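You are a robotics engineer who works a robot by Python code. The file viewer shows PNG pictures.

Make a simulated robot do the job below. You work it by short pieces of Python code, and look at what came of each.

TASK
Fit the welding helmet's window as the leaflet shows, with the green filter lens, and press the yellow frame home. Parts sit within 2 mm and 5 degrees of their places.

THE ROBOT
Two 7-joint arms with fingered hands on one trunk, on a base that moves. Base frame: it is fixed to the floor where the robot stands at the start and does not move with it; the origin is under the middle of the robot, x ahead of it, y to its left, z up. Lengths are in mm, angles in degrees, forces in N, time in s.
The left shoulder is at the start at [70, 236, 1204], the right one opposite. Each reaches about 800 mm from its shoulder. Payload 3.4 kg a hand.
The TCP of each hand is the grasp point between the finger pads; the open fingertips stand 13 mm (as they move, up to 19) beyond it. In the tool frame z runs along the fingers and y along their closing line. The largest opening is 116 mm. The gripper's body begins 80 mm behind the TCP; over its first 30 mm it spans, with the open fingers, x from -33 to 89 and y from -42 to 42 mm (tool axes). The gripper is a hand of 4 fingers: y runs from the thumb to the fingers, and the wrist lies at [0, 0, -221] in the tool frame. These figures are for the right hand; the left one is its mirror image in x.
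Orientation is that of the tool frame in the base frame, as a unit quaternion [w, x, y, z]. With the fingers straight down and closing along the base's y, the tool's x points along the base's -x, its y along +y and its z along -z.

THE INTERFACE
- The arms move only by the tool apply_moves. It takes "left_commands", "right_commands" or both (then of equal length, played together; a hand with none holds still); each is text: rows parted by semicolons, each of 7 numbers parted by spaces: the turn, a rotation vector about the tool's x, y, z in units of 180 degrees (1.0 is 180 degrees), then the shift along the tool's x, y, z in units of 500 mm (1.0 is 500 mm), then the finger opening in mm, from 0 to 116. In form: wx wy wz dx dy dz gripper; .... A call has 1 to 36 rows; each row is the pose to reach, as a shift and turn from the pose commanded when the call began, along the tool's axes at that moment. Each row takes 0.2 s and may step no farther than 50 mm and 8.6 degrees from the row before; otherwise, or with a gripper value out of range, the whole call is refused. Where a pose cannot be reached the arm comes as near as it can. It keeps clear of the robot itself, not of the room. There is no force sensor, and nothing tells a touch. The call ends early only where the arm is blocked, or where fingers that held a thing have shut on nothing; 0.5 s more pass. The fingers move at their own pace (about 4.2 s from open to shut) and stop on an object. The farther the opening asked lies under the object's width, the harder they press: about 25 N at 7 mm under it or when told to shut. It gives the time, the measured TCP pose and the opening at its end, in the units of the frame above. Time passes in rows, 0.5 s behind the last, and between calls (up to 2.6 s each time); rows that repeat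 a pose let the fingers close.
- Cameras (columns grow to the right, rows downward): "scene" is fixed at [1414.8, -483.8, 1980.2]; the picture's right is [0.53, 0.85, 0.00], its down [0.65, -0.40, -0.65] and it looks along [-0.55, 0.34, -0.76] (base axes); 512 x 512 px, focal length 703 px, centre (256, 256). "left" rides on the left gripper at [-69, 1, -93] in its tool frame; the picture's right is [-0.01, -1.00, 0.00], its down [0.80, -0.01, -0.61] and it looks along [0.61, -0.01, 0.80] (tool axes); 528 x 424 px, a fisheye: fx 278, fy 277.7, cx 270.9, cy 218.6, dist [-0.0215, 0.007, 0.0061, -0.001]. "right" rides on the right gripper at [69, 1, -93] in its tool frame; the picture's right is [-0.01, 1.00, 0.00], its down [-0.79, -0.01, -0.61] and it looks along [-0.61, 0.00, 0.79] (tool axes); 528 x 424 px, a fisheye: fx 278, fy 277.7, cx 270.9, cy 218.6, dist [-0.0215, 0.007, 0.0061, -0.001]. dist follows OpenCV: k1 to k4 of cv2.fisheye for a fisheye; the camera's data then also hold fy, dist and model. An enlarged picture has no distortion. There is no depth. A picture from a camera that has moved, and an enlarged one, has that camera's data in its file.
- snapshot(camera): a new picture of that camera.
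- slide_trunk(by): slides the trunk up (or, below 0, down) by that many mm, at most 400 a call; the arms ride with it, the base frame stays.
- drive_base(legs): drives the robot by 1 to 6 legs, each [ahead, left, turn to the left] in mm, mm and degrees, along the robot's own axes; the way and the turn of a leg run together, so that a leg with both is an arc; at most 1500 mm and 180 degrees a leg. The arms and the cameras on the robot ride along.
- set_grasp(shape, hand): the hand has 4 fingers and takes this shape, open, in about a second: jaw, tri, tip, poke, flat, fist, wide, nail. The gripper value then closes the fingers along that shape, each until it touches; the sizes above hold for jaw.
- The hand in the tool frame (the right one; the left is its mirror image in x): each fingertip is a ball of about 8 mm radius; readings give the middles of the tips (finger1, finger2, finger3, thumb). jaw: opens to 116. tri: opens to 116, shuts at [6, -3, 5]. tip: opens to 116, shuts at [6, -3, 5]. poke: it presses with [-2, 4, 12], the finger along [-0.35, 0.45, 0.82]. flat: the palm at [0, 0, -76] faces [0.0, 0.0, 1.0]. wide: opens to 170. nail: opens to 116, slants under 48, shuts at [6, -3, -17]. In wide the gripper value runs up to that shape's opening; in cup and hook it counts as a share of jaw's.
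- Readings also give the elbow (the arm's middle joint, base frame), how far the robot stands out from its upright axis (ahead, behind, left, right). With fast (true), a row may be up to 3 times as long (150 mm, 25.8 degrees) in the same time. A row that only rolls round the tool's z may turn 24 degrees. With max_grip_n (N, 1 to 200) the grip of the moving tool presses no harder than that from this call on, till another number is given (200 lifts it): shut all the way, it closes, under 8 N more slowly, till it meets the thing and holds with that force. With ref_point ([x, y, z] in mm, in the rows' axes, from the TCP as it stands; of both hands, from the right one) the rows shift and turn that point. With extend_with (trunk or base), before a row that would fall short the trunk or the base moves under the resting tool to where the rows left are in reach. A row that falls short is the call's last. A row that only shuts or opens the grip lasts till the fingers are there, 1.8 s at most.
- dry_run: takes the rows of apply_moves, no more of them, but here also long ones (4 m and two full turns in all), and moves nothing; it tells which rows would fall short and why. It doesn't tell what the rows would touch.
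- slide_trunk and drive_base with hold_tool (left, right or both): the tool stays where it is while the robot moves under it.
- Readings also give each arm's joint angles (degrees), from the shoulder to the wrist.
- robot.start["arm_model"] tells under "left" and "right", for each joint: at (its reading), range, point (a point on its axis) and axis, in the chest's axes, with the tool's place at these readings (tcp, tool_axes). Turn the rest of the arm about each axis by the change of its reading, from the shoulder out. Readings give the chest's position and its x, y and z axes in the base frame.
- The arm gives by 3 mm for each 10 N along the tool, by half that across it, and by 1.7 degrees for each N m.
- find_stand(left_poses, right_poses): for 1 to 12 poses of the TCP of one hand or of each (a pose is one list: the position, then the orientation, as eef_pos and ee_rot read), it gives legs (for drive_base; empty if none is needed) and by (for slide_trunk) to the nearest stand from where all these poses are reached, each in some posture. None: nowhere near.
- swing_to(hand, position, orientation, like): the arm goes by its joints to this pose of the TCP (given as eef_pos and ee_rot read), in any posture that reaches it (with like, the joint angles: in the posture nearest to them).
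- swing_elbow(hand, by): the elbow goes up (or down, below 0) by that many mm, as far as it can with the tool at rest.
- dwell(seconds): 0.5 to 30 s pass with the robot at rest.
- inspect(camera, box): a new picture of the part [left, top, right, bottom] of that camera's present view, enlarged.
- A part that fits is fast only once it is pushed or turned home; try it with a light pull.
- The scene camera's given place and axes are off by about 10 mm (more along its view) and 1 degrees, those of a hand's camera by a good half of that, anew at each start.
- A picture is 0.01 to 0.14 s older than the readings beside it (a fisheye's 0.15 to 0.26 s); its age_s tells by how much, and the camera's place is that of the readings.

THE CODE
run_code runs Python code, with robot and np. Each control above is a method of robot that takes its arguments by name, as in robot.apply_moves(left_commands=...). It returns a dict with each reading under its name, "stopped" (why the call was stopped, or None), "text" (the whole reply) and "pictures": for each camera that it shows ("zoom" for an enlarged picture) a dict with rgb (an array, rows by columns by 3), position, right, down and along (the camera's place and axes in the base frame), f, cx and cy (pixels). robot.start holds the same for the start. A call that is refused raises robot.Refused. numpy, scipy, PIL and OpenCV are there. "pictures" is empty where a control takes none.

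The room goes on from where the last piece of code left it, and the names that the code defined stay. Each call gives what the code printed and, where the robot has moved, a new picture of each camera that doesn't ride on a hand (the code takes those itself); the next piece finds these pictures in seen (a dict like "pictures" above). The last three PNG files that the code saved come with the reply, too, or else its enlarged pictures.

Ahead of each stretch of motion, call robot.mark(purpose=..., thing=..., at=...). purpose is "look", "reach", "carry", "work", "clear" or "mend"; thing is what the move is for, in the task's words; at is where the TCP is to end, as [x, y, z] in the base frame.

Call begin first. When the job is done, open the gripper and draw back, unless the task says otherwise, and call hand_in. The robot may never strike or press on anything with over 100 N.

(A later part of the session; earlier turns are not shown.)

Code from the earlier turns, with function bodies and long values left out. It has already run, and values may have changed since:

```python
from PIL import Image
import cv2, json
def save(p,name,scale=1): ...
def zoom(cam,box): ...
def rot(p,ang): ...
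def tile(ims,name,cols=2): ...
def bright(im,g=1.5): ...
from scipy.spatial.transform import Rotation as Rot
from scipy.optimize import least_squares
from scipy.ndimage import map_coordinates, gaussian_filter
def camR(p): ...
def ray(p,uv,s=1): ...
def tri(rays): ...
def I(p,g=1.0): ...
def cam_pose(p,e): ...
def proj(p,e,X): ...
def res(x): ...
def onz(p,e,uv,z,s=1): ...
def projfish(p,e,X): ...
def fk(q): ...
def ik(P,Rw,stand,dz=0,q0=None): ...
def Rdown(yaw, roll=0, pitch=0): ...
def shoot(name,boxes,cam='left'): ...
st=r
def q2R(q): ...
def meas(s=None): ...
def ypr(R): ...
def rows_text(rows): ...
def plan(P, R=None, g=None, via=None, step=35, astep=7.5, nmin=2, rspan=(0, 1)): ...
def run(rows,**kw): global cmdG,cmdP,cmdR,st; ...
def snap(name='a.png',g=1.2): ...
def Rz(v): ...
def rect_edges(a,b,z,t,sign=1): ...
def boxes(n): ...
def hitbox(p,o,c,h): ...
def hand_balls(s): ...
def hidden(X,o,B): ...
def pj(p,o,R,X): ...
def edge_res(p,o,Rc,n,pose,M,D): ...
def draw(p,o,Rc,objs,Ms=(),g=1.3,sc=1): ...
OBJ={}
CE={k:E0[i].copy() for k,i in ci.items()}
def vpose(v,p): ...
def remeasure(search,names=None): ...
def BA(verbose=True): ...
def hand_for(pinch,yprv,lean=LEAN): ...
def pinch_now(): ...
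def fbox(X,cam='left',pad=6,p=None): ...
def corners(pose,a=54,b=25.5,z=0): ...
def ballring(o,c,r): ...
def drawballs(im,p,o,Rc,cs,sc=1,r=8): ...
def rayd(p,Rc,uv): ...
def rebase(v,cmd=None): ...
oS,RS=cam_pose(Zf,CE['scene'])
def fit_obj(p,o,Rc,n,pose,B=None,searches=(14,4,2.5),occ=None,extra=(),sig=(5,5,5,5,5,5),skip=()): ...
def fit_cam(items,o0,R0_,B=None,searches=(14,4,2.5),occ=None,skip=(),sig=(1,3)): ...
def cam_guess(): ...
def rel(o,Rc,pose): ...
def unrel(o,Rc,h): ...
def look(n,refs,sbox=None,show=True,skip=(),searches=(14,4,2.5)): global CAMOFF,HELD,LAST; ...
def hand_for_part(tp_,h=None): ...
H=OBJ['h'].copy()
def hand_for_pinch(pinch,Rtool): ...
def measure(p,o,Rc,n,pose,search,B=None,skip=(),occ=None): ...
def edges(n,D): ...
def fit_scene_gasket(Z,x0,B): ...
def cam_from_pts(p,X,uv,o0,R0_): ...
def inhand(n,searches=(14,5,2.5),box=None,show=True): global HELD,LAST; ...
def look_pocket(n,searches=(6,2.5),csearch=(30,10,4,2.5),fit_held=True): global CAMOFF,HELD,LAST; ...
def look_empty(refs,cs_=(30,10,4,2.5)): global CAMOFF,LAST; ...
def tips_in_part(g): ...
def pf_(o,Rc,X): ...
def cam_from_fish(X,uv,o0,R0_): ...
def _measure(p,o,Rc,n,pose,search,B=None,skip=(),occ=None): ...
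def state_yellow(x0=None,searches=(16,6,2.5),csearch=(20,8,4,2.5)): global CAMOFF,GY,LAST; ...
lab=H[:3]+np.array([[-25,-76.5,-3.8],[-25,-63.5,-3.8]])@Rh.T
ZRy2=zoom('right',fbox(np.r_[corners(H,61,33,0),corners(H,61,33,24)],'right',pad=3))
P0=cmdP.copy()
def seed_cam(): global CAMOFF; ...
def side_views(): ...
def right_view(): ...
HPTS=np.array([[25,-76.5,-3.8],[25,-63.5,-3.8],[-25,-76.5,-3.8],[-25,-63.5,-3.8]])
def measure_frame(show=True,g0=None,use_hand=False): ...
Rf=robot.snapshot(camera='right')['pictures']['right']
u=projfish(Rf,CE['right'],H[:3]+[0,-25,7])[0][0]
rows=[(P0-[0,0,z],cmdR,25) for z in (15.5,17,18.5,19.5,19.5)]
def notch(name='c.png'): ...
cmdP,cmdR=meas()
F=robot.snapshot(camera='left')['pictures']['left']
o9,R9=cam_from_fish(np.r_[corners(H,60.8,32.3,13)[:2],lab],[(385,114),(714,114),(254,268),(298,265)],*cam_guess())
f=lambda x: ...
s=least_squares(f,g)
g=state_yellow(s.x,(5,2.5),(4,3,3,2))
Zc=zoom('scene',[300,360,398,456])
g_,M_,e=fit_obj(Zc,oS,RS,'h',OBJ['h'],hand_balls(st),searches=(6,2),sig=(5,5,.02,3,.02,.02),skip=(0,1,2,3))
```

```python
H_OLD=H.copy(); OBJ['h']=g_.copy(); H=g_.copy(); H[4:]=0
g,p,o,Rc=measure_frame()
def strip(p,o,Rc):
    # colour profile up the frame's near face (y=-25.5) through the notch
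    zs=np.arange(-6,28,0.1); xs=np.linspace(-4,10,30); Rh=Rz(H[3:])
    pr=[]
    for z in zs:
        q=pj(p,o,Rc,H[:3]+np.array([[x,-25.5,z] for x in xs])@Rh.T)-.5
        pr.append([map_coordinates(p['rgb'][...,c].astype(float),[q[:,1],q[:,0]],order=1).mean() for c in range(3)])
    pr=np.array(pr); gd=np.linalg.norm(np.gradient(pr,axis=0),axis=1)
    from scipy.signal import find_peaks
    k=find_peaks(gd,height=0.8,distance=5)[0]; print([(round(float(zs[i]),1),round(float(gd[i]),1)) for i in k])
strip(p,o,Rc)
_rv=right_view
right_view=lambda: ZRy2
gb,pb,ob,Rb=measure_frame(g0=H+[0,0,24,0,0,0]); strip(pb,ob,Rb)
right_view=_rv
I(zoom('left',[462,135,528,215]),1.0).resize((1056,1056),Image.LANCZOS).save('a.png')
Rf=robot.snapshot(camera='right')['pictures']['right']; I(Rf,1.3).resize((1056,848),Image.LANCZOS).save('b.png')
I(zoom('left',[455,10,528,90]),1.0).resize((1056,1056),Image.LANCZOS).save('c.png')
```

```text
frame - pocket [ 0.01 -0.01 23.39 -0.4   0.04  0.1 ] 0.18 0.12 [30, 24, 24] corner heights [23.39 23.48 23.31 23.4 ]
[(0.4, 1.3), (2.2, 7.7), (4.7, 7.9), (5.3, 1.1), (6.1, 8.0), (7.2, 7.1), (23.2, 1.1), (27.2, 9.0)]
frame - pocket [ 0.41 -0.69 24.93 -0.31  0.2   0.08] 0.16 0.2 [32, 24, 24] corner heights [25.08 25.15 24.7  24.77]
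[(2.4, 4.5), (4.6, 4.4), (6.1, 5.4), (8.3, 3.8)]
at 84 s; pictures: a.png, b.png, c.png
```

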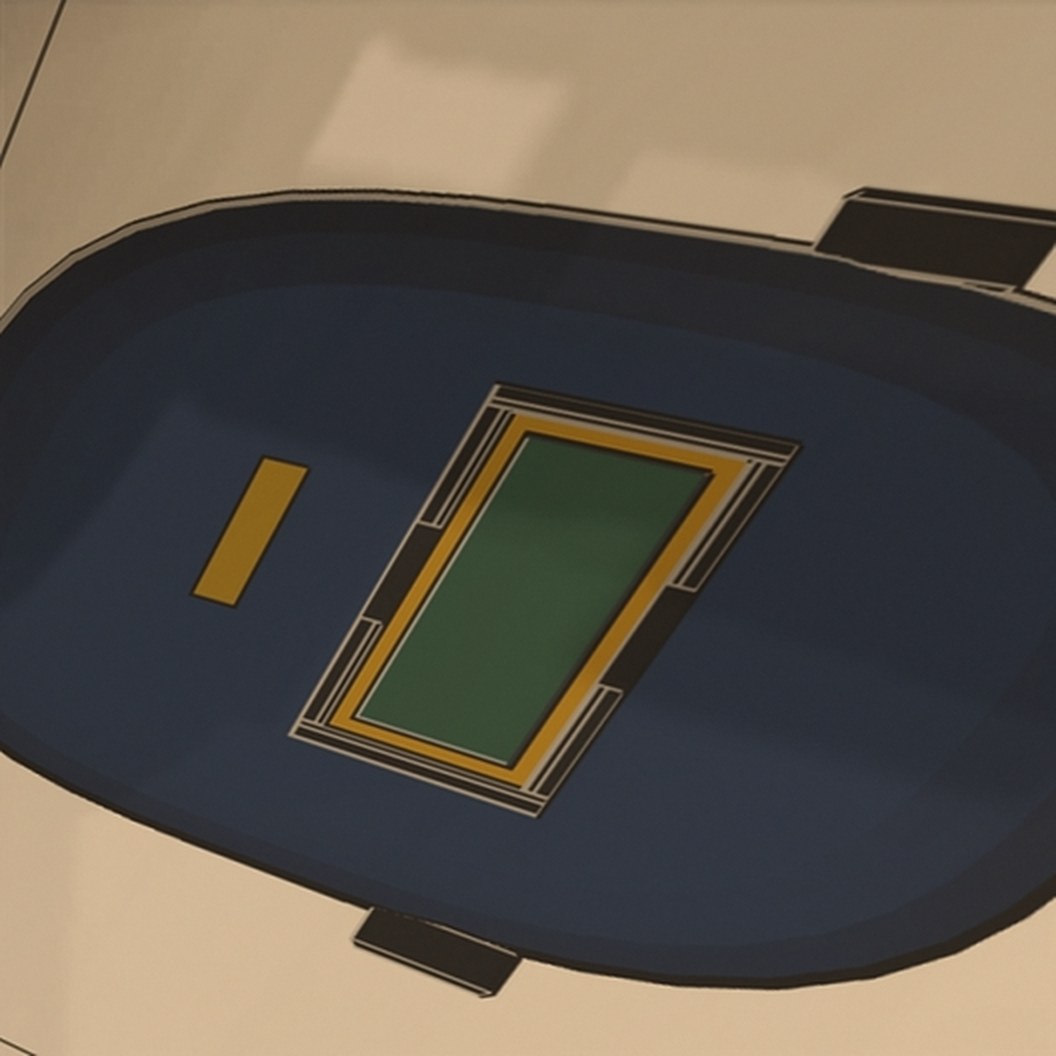

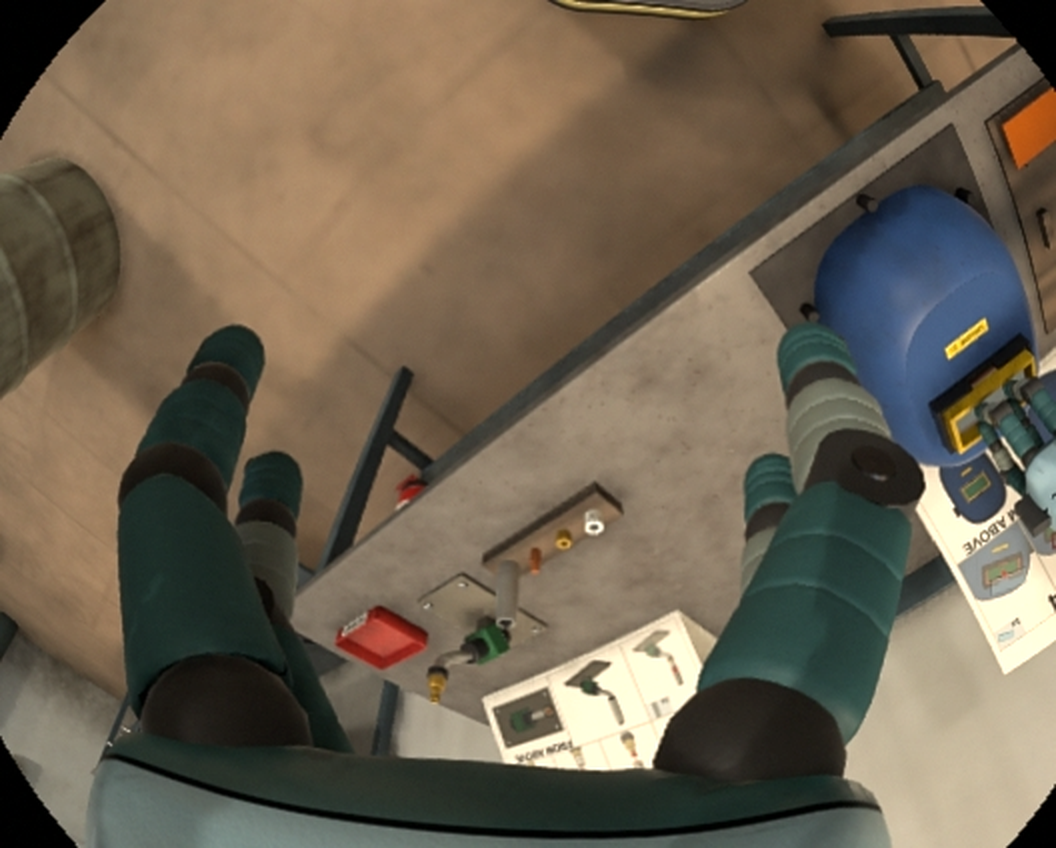

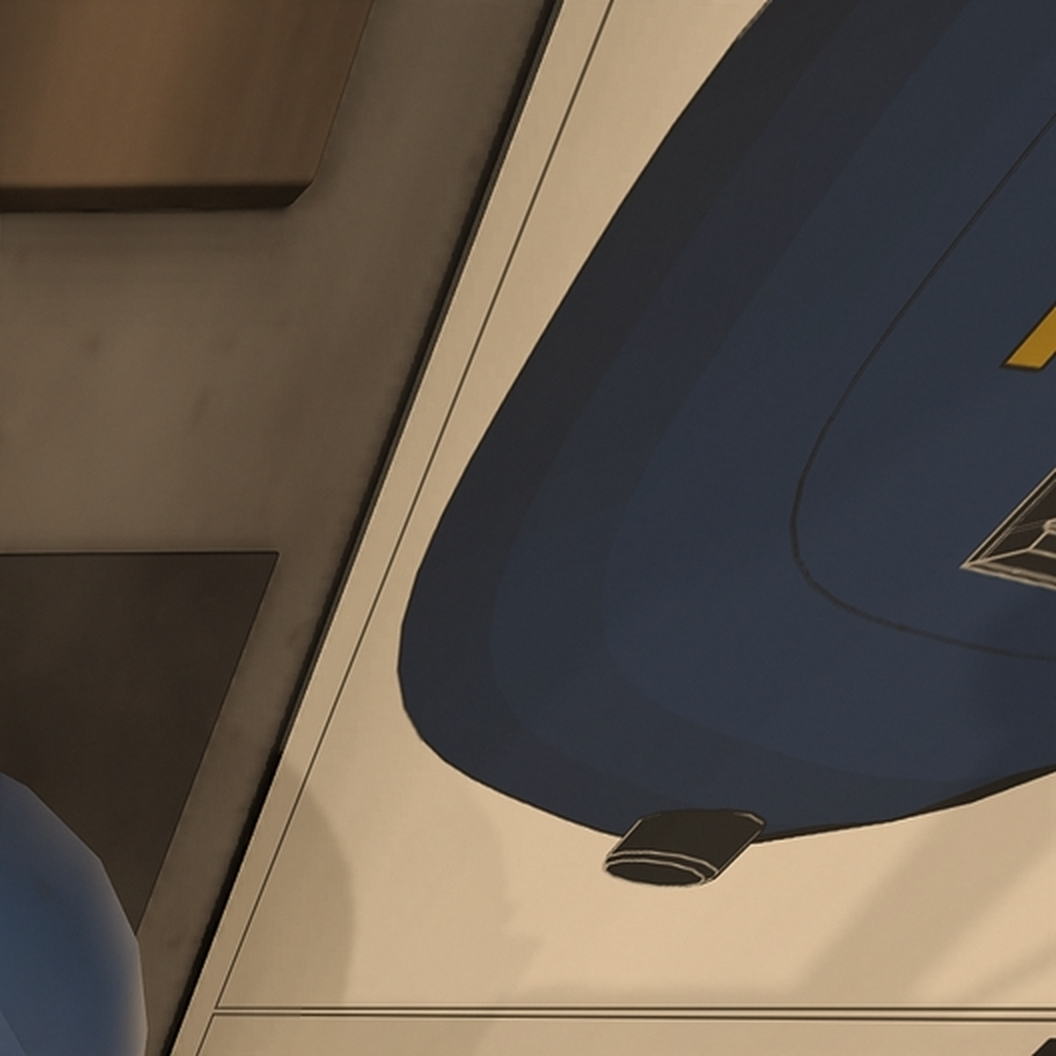

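```python
P1=cmdP.copy()
robot.mark(purpose='work',thing='yellow frame',at=[float(v) for v in P1-[0,0,6]])
r=run([(P1-[0,0,z],cmdR,25) for z in (2,4.5,7,9.5,12,14,15.5)]); F=snap()
print('arm deflection',meas()[0]-cmdP, 'tips above pocket floor',pinch_now()[:,2]-1.5-H[2])
def helm_update():
    global H
    Zc=zoom('scene',[300,360,398,456]); g_,M_,e=fit_obj(Zc,oS,RS,'h',OBJ['h'],hand_balls(st),searches=(8,2),sig=(5,5,.02,3,.02,.02),skip=(0,1,2,3)); print('helmet moved',g_-OBJ['h'],e)
    OBJ['h']=g_.copy(); H=g_.copy(); H[4:]=0
helm_update(); g,p,o,Rc=measure_frame(); strip(p,o,Rc); notch()
```

```text
t 85.9 stopped None | cmd [988.2 -33.6 950.9] [-2.86  0.11 -0.12] | meas [988.2 -34.4 969.8] [-2.52 -0.1   0.46] gap 22.5
 tips [[-19.2, 16.3, 2.9], [19.0, 15.8, 2.9], [18.5, -18.9, 4.5], [-19.2, -19.4, 3.8]] q [84.9, 33.3, -82.6, 63.7, -96.0, 92.0, 72.3] chest [737.9, -619.8, 1201.1]
arm deflection [ 0.  -0.8 18.9] tips above pocket floor [29.52 29.59 28.27 28.9 ]
helmet moved [ 0.07 -0.19  0.   -0.05  0.    0.  ] 0.01
frame - pocket [ 0.01 -0.01 23.38 -0.39  0.07  0.15] 0.17 0.12 [30, 23, 24] corner heights [23.37 23.51 23.24 23.38]
[(0.5, 1.4), (2.2, 8.0), (4.7, 7.7), (5.4, 1.0), (6.2, 8.0), (7.1, 6.7), (27.1, 8.5)]
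at 86 s; pictures: scene, a.png, b.png, c.png
```

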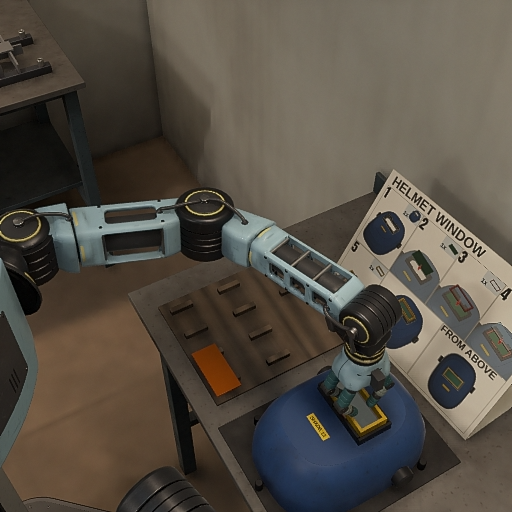

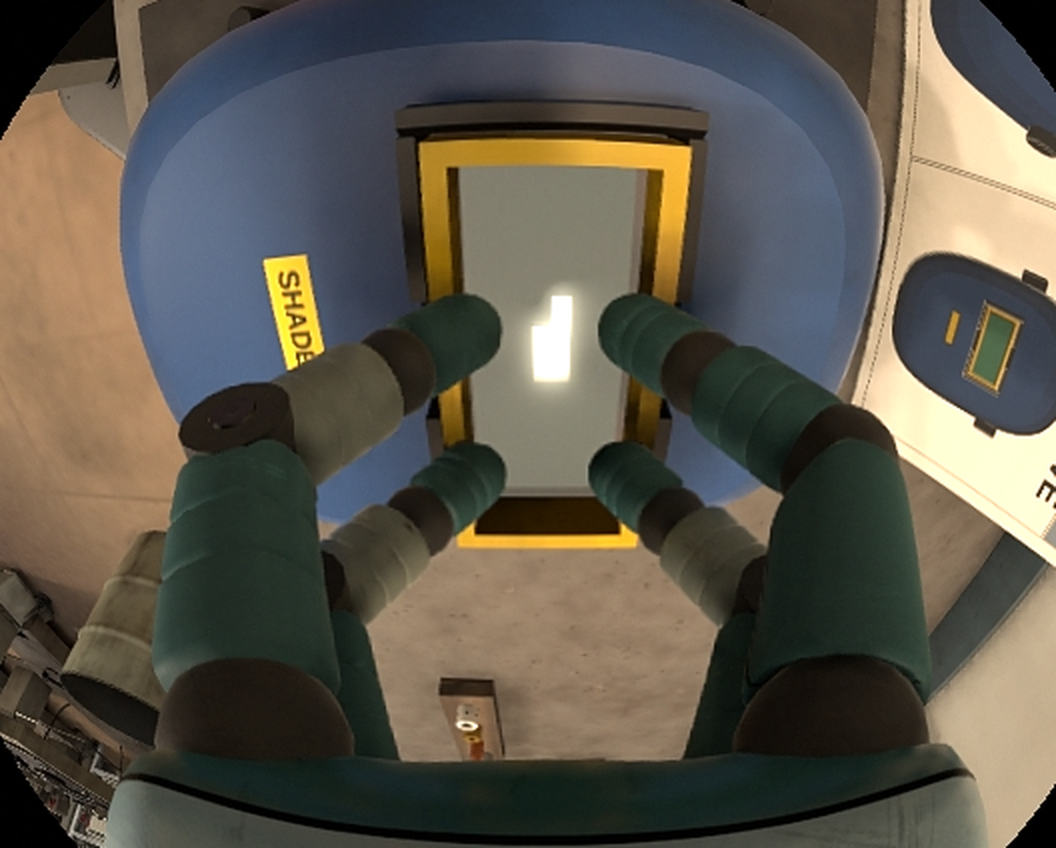

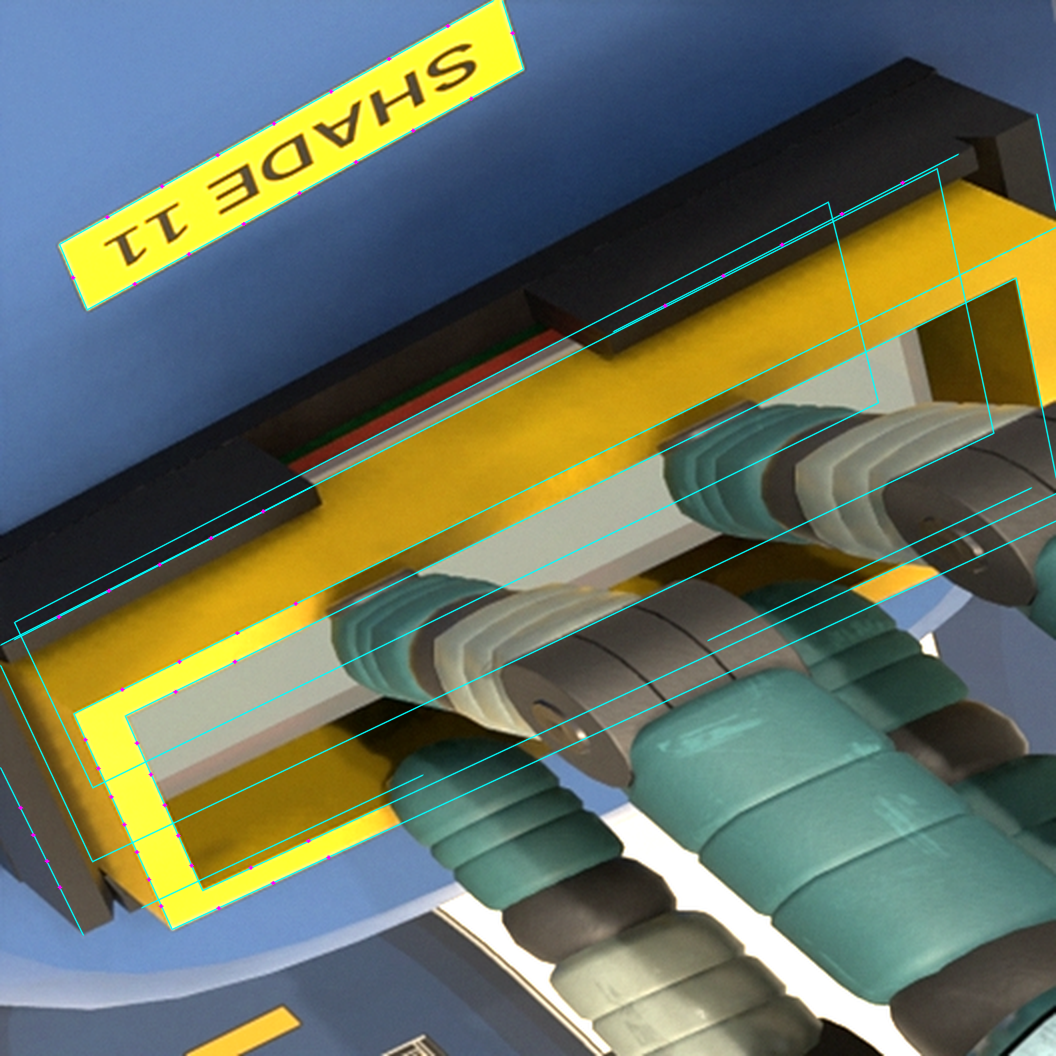

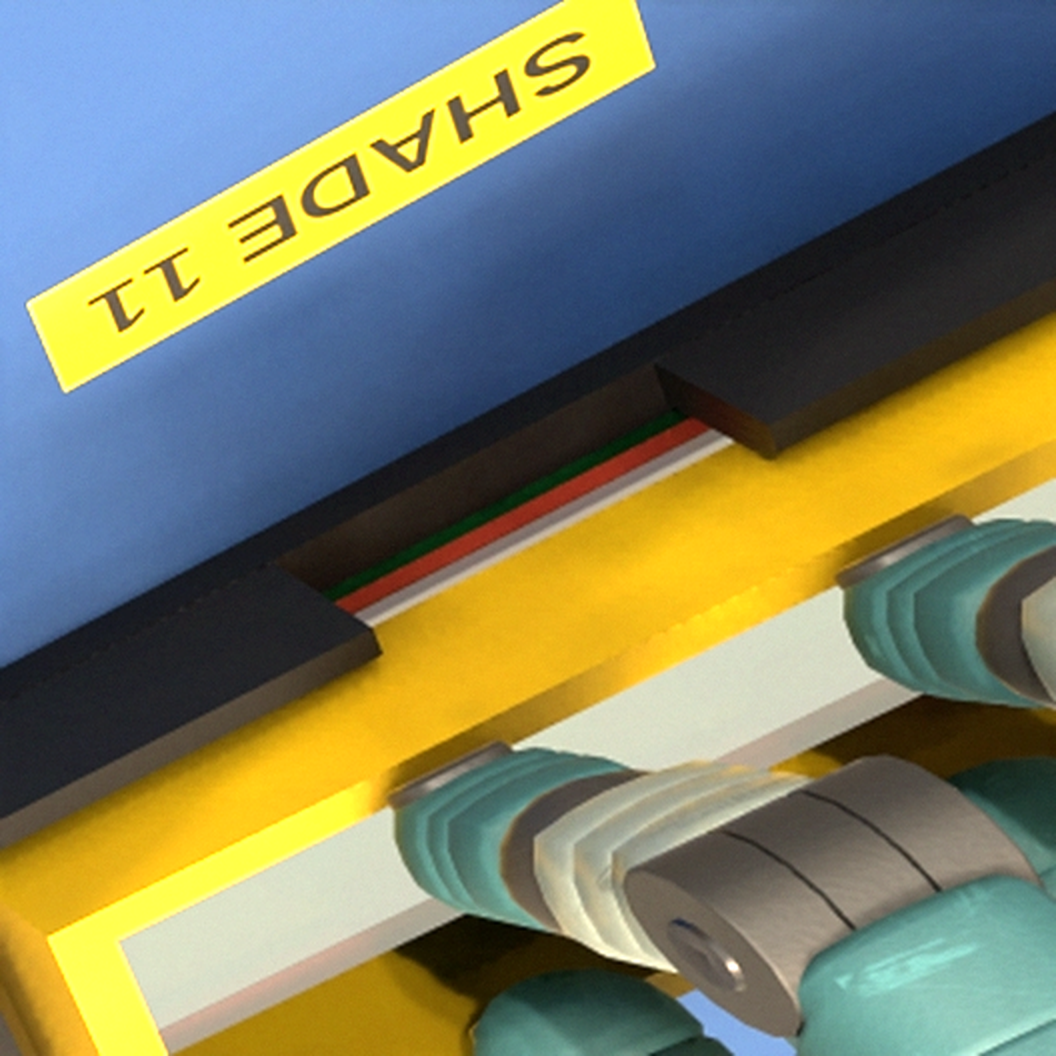

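```python
P2=cmdP.copy()
robot.mark(purpose='work',thing='yellow frame',at=[987,-33,965])
r=run([(P2+[-1*min(1,z/26),0.6*min(1,z/26),z],cmdR,g_) for z,g_ in ((4,25),(10,25),(17,25),(23,25),(26,58),(26,58),(26,58))])
seed_cam(); helm_update()
g=state_yellow(H+[0,0,23.4,-.4,0,0],(10,4,2.5),(8,5,3,2))
```

```text
t 88.8 stopped None | cmd [987.2 -33.  976.9] [-2.86  0.11 -0.12] | meas [986.6 -31.6 974.2] [-3.09  0.11 -0.  ] gap 58.2
 tips [[-18.6, 36.4, 4.5], [19.6, 36.6, 4.9], [19.4, -36.9, 4.9], [-19.0, -37.2, 4.9]] q [85.3, 34.6, -82.3, 66.1, -95.6, 93.0, 73.0] chest [742.0, -614.0, 1200.8]
helmet moved [-0.   -0.02  0.   -0.08  0.    0.  ] 0.07
frame - pocket [-0.27  0.1  23.1  -0.23  0.39  0.13] res 0.11 29 80 39 corner heights [23.41 23.53 22.67 22.79]
pinch [968.55 -30.99 967.84] [-2.72  0.48 -0.15] guess [967.78 -30.73 966.97]
tip 0 [966.82 -67.35 967.94] [-18.57 -36.44   9.08]
tip 1 [1004.57  -69.35  967.62] [ 19.23 -36.91   9.02]
tip 2 [1008.06    4.07  967.42] [19.75 36.59  8.66]
tip 3 [970.32   6.17 967.74] [-18.05  37.16   8.72]
at 89 s; pictures: scene, a.png, b.png, c.png
```

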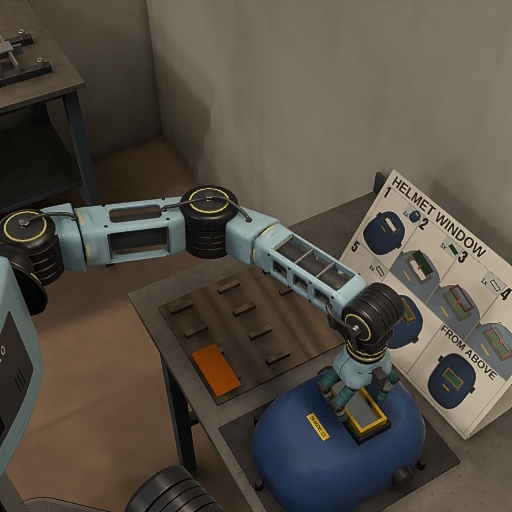

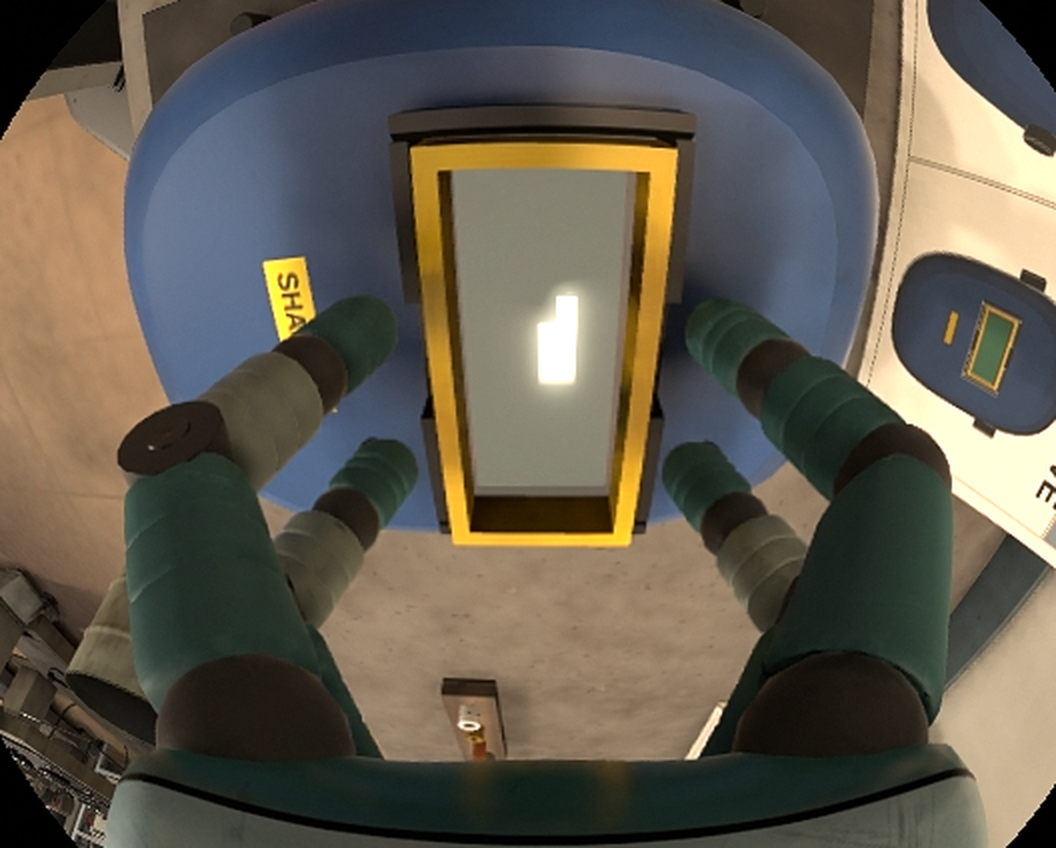

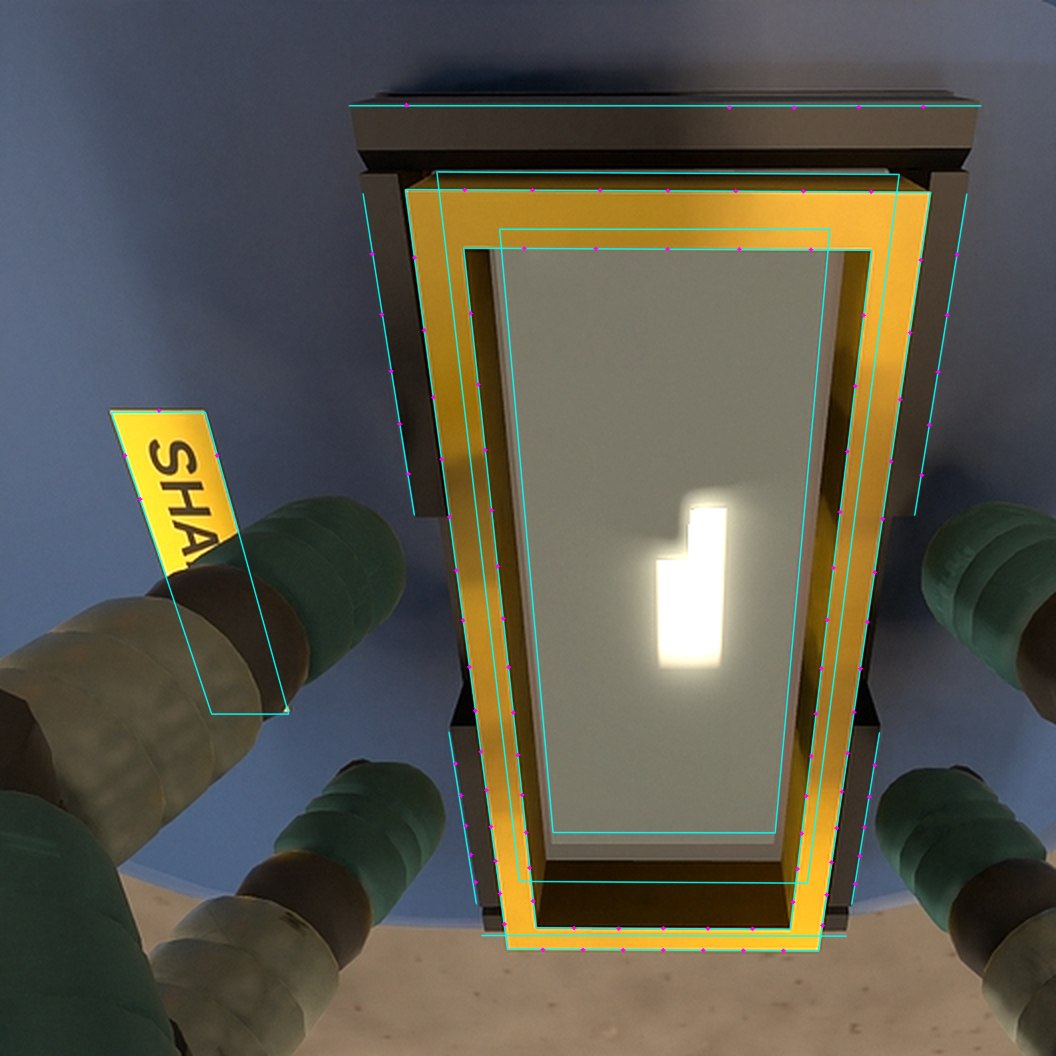

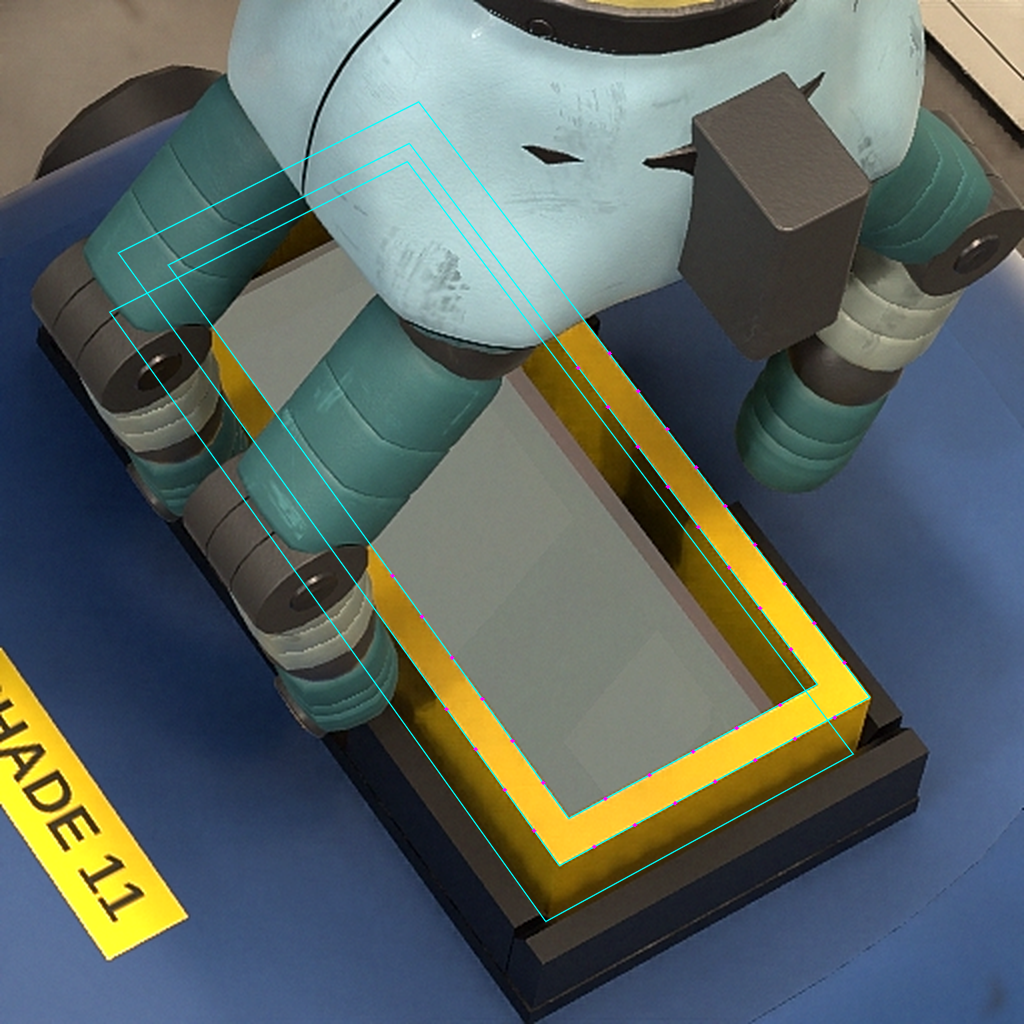

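```python
rows=plan(cmdP+[-0.3,0,-10.5],cmdR,57,step=5); rows+=[(rows[-1][0],cmdR,46)]*2
r=run(rows,max_grip_n=12); seed_cam()
g=state_yellow(H+[0,0,23.4,-.4,0,0],(10,4,2.5),(8,5,3,2))
Zpre=zoom('scene',[300,360,398,456])
P3=cmdP.copy()
r=run([(P3+[0,0,z],cmdR,46) for z in (1.5,3,3.5,3.5)]); F=snap()
Zpull=zoom('scene',[300,360,398,456])
for Zx in (Zpre,Zpull):
    g_,M_,e=fit_obj(Zx,oS,RS,'h',OBJ['h'],hand_balls(st),searches=(8,2),sig=(.02,3,5,3,.02,.02),skip=(0,1,2,3)); print('helmet',g_-OBJ['h'],e)
    g_,M_,e=fit_obj(Zx,oS,RS,'y',H+[0,0,23.4,-.4,0,0],hand_balls(st),searches=(8,2),sig=(.02,3,5,3,.02,.02),skip=(8,9,10,11)); print('frame',g_-H,e)
g,p,o,Rc=measure_frame(); strip(p,o,Rc); notch()
```

```text
t 91.3 stopped None | cmd [986.9 -33.  966.4] [-2.86  0.11 -0.12] | meas [985.3 -32.4 964.5] [-2.98  0.11 -0.  ] gap 47.0
 tips [[-19.0, 31.6, 2.9], [18.6, 31.0, 5.0], [18.8, -32.1, 4.1], [-18.7, -31.0, 5.0]] q [84.4, 34.7, -82.6, 66.0, -95.9, 91.9, 72.9] chest [742.0, -613.9, 1200.9]
frame - pocket [-0.5   0.26 22.79 -0.14  0.77  0.  ] res 0.11 20 69 36 corner heights [23.51 23.51 22.07 22.07]
pinch [966.98 -30.55 957.78] [-2.66  0.8  -0.41] guess [966.48 -31.56 957.27]
tip 0 [965.51 -62.12 958.01] [-19.84 -31.41  -0.77]
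tip 1 [1003.3   -63.27  957.47] [ 17.97 -31.1   -0.79]
tip 2 [1006.22   -0.24  957.02] [18.45 32.   -1.24]
tip 3 [968.41   0.41 957.56] [-19.36  31.19  -1.21]
t 92.7 stopped None | cmd [986.9 -33.  969.9] [-2.86  0.11 -0.12] | meas [986.9 -31.5 967.2] [-2.98  0.11 -0.  ] gap 47.1
 tips [[-18.9, 32.5, 4.7], [19.4, 31.8, 5.1], [19.4, -32.2, 4.4], [-19.1, -31.8, 5.2]] q [84.6, 34.6, -82.6, 66.2, -95.9, 92.2, 73.0] chest [741.5, -612.4, 1201.5]
helmet [ 0.    0.   -0.03  0.    0.    0.  ] 0.17
frame [ 0.    0.02 23.36 -0.4   0.    0.  ] 0.19
helmet [ 0.    0.52  0.4  -0.01  0.    0.01] 0.17
frame [ 0.    0.61 23.86 -0.59  0.    0.01] 0.12
frame - pocket [-0.19  1.15 22.52 -0.72 -0.32  0.35] 0.21 0.17 [28, 29, 31] corner heights [22.06 22.38 22.66 22.97]
[(0.7, 1.1), (2.4, 6.3), (4.3, 2.0), (4.9, 7.5), (5.5, 0.9), (6.4, 6.7), (7.3, 7.1), (18.3, 0.9), (18.9, 1.1), (19.4, 0.9), (23.3, 6.6), (24.2, 3.1), (26.4, 0.8), (27.4, 3.4)]
at 93 s; pictures: scene, a.png, b.png, c.png
```

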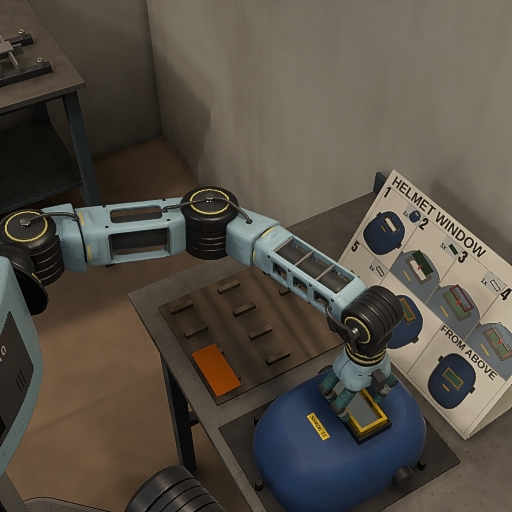

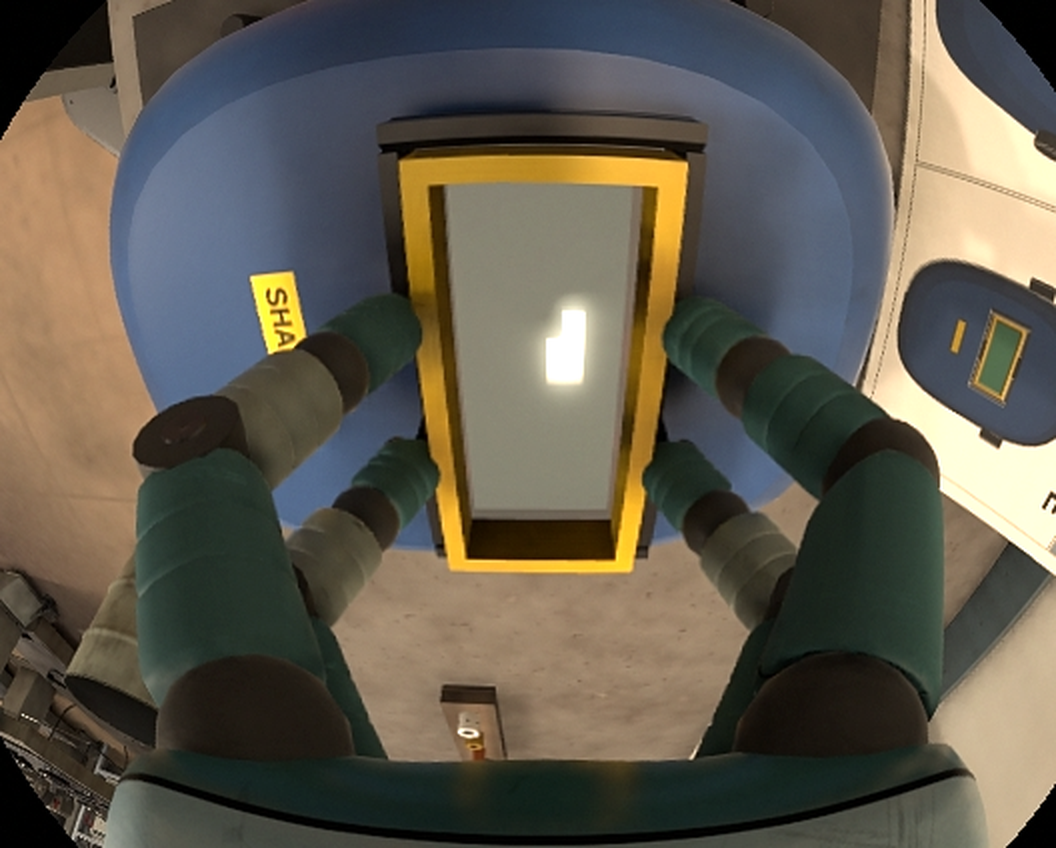

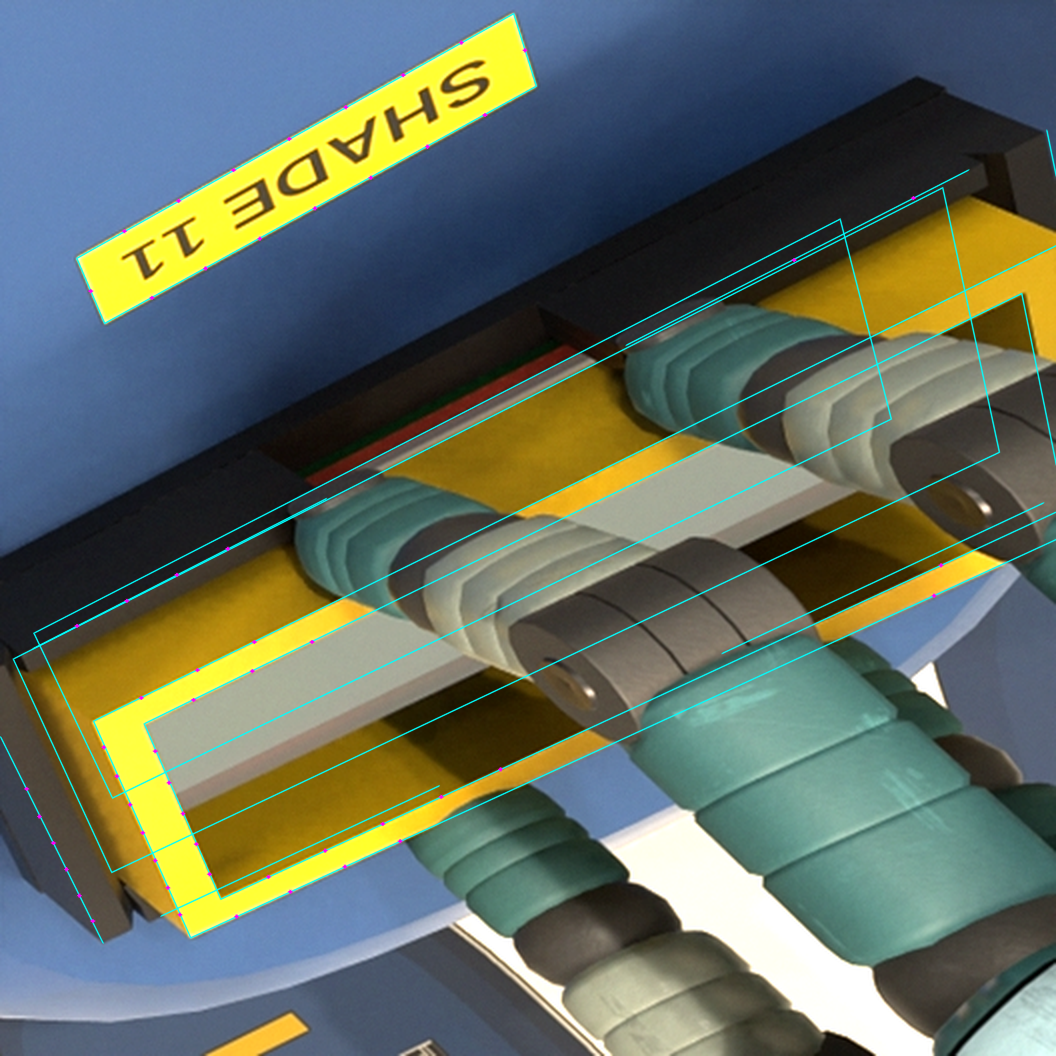

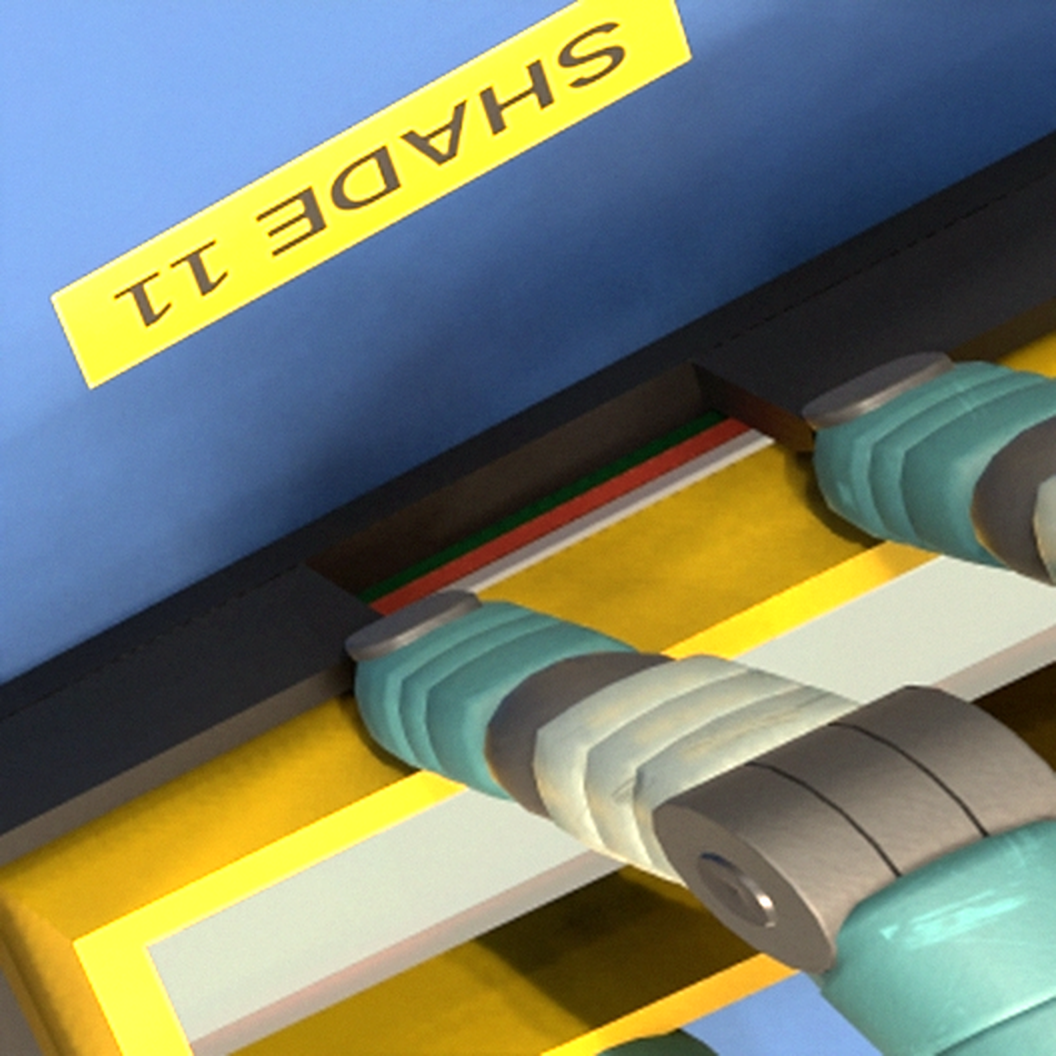

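```python
Pend=P3+[-70,-50,125]
robot.mark(purpose='clear',thing='yellow frame',at=[float(v) for v in Pend])
r=run([(P3+[0,0,1.2],cmdR,46),(P3+[0,0,1.2],cmdR,62)])
rows=plan(Pend,cmdR,100,via=[cmdP+[0,0,80]],step=30)
dr=robot.dry_run(left_commands=rows_text(rows)); print(dr['text'])
if 'every row is in reach' in dr['text']: r=run(rows)
helm_update(); print('helmet from start',H-H_OLD)
g,p,o,Rc=measure_frame(); strip(p,o,Rc)
Zo=zoom('scene',[174,328,258,412]); g_,M_,e=fit_obj(Zo,oS,RS,'o',OBJ['o'],searches=(8,2),sig=(5,5,.02,3,.02,.02)); print('orange moved',g_-OBJ['o'])
F=snap(); I(zoom('scene',[305,355,405,455]),1.7).resize((1024,1024),Image.LANCZOS).save('c.png')
```

```text
t 93.9 stopped None | cmd [986.9 -33.  967.6] [-2.86  0.11 -0.12] | meas [986.5 -32.7 964.4] [-3.09  0.11 -0.  ] gap 62.2
 tips [[-19.0, 39.0, 5.0], [19.0, 38.9, 5.1], [19.1, -38.5, 5.0], [-19.4, -39.0, 4.8]] q [84.5, 34.6, -82.6, 66.2, -95.9, 92.0, 73.0] chest [741.7, -613.2, 1200.7]
every row is in reach
left fingertips at the last pose, as now bent (base frame): [[895.0, -121.0, 1085.0], [933.0, -123.0, 1085.0], [937.0, -45.0, 1085.0], [899.0, -43.0, 1085.0]]
t 96.0 stopped None | cmd [ 916.9  -83.  1091.4] [-2.86  0.11 -0.12] | meas [ 916.7  -82.  1087.8] [-3.09  0.    0.  ] gap 100.9
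 tips [[-19.2, 57.9, 5.0], [19.8, 57.9, 4.8], [19.5, -57.6, 4.7], [-19.1, -58.1, 5.1]] q [93.6, 49.4, -75.6, 91.6, -87.2, 107.0, 84.7] chest [741.3, -613.3, 1200.6]
helmet moved [ 0.43 -0.04 -0.   -0.04 -0.01 -0.  ] 0.12
helmet from start [ 0.49  0.23 -0.   -0.27  0.    0.  ]
frame - pocket [-0.02  0.04 23.34 -0.37  0.02  0.07] 0.14 0.19 [33, 67, 80] corner heights [23.32 23.39 23.29 23.35]
[(-0.8, 2.3), (0.5, 1.6), (2.4, 6.3), (4.8, 5.6), (5.5, 1.0), (6.3, 6.7), (7.2, 5.6), (22.6, 1.9), (23.3, 21.0), (27.3, 20.6)]
orange moved [-0.06 -0.    0.    0.04  0.    0.  ]
at 96 s; pictures: scene, b.png, a.png, c.png
```

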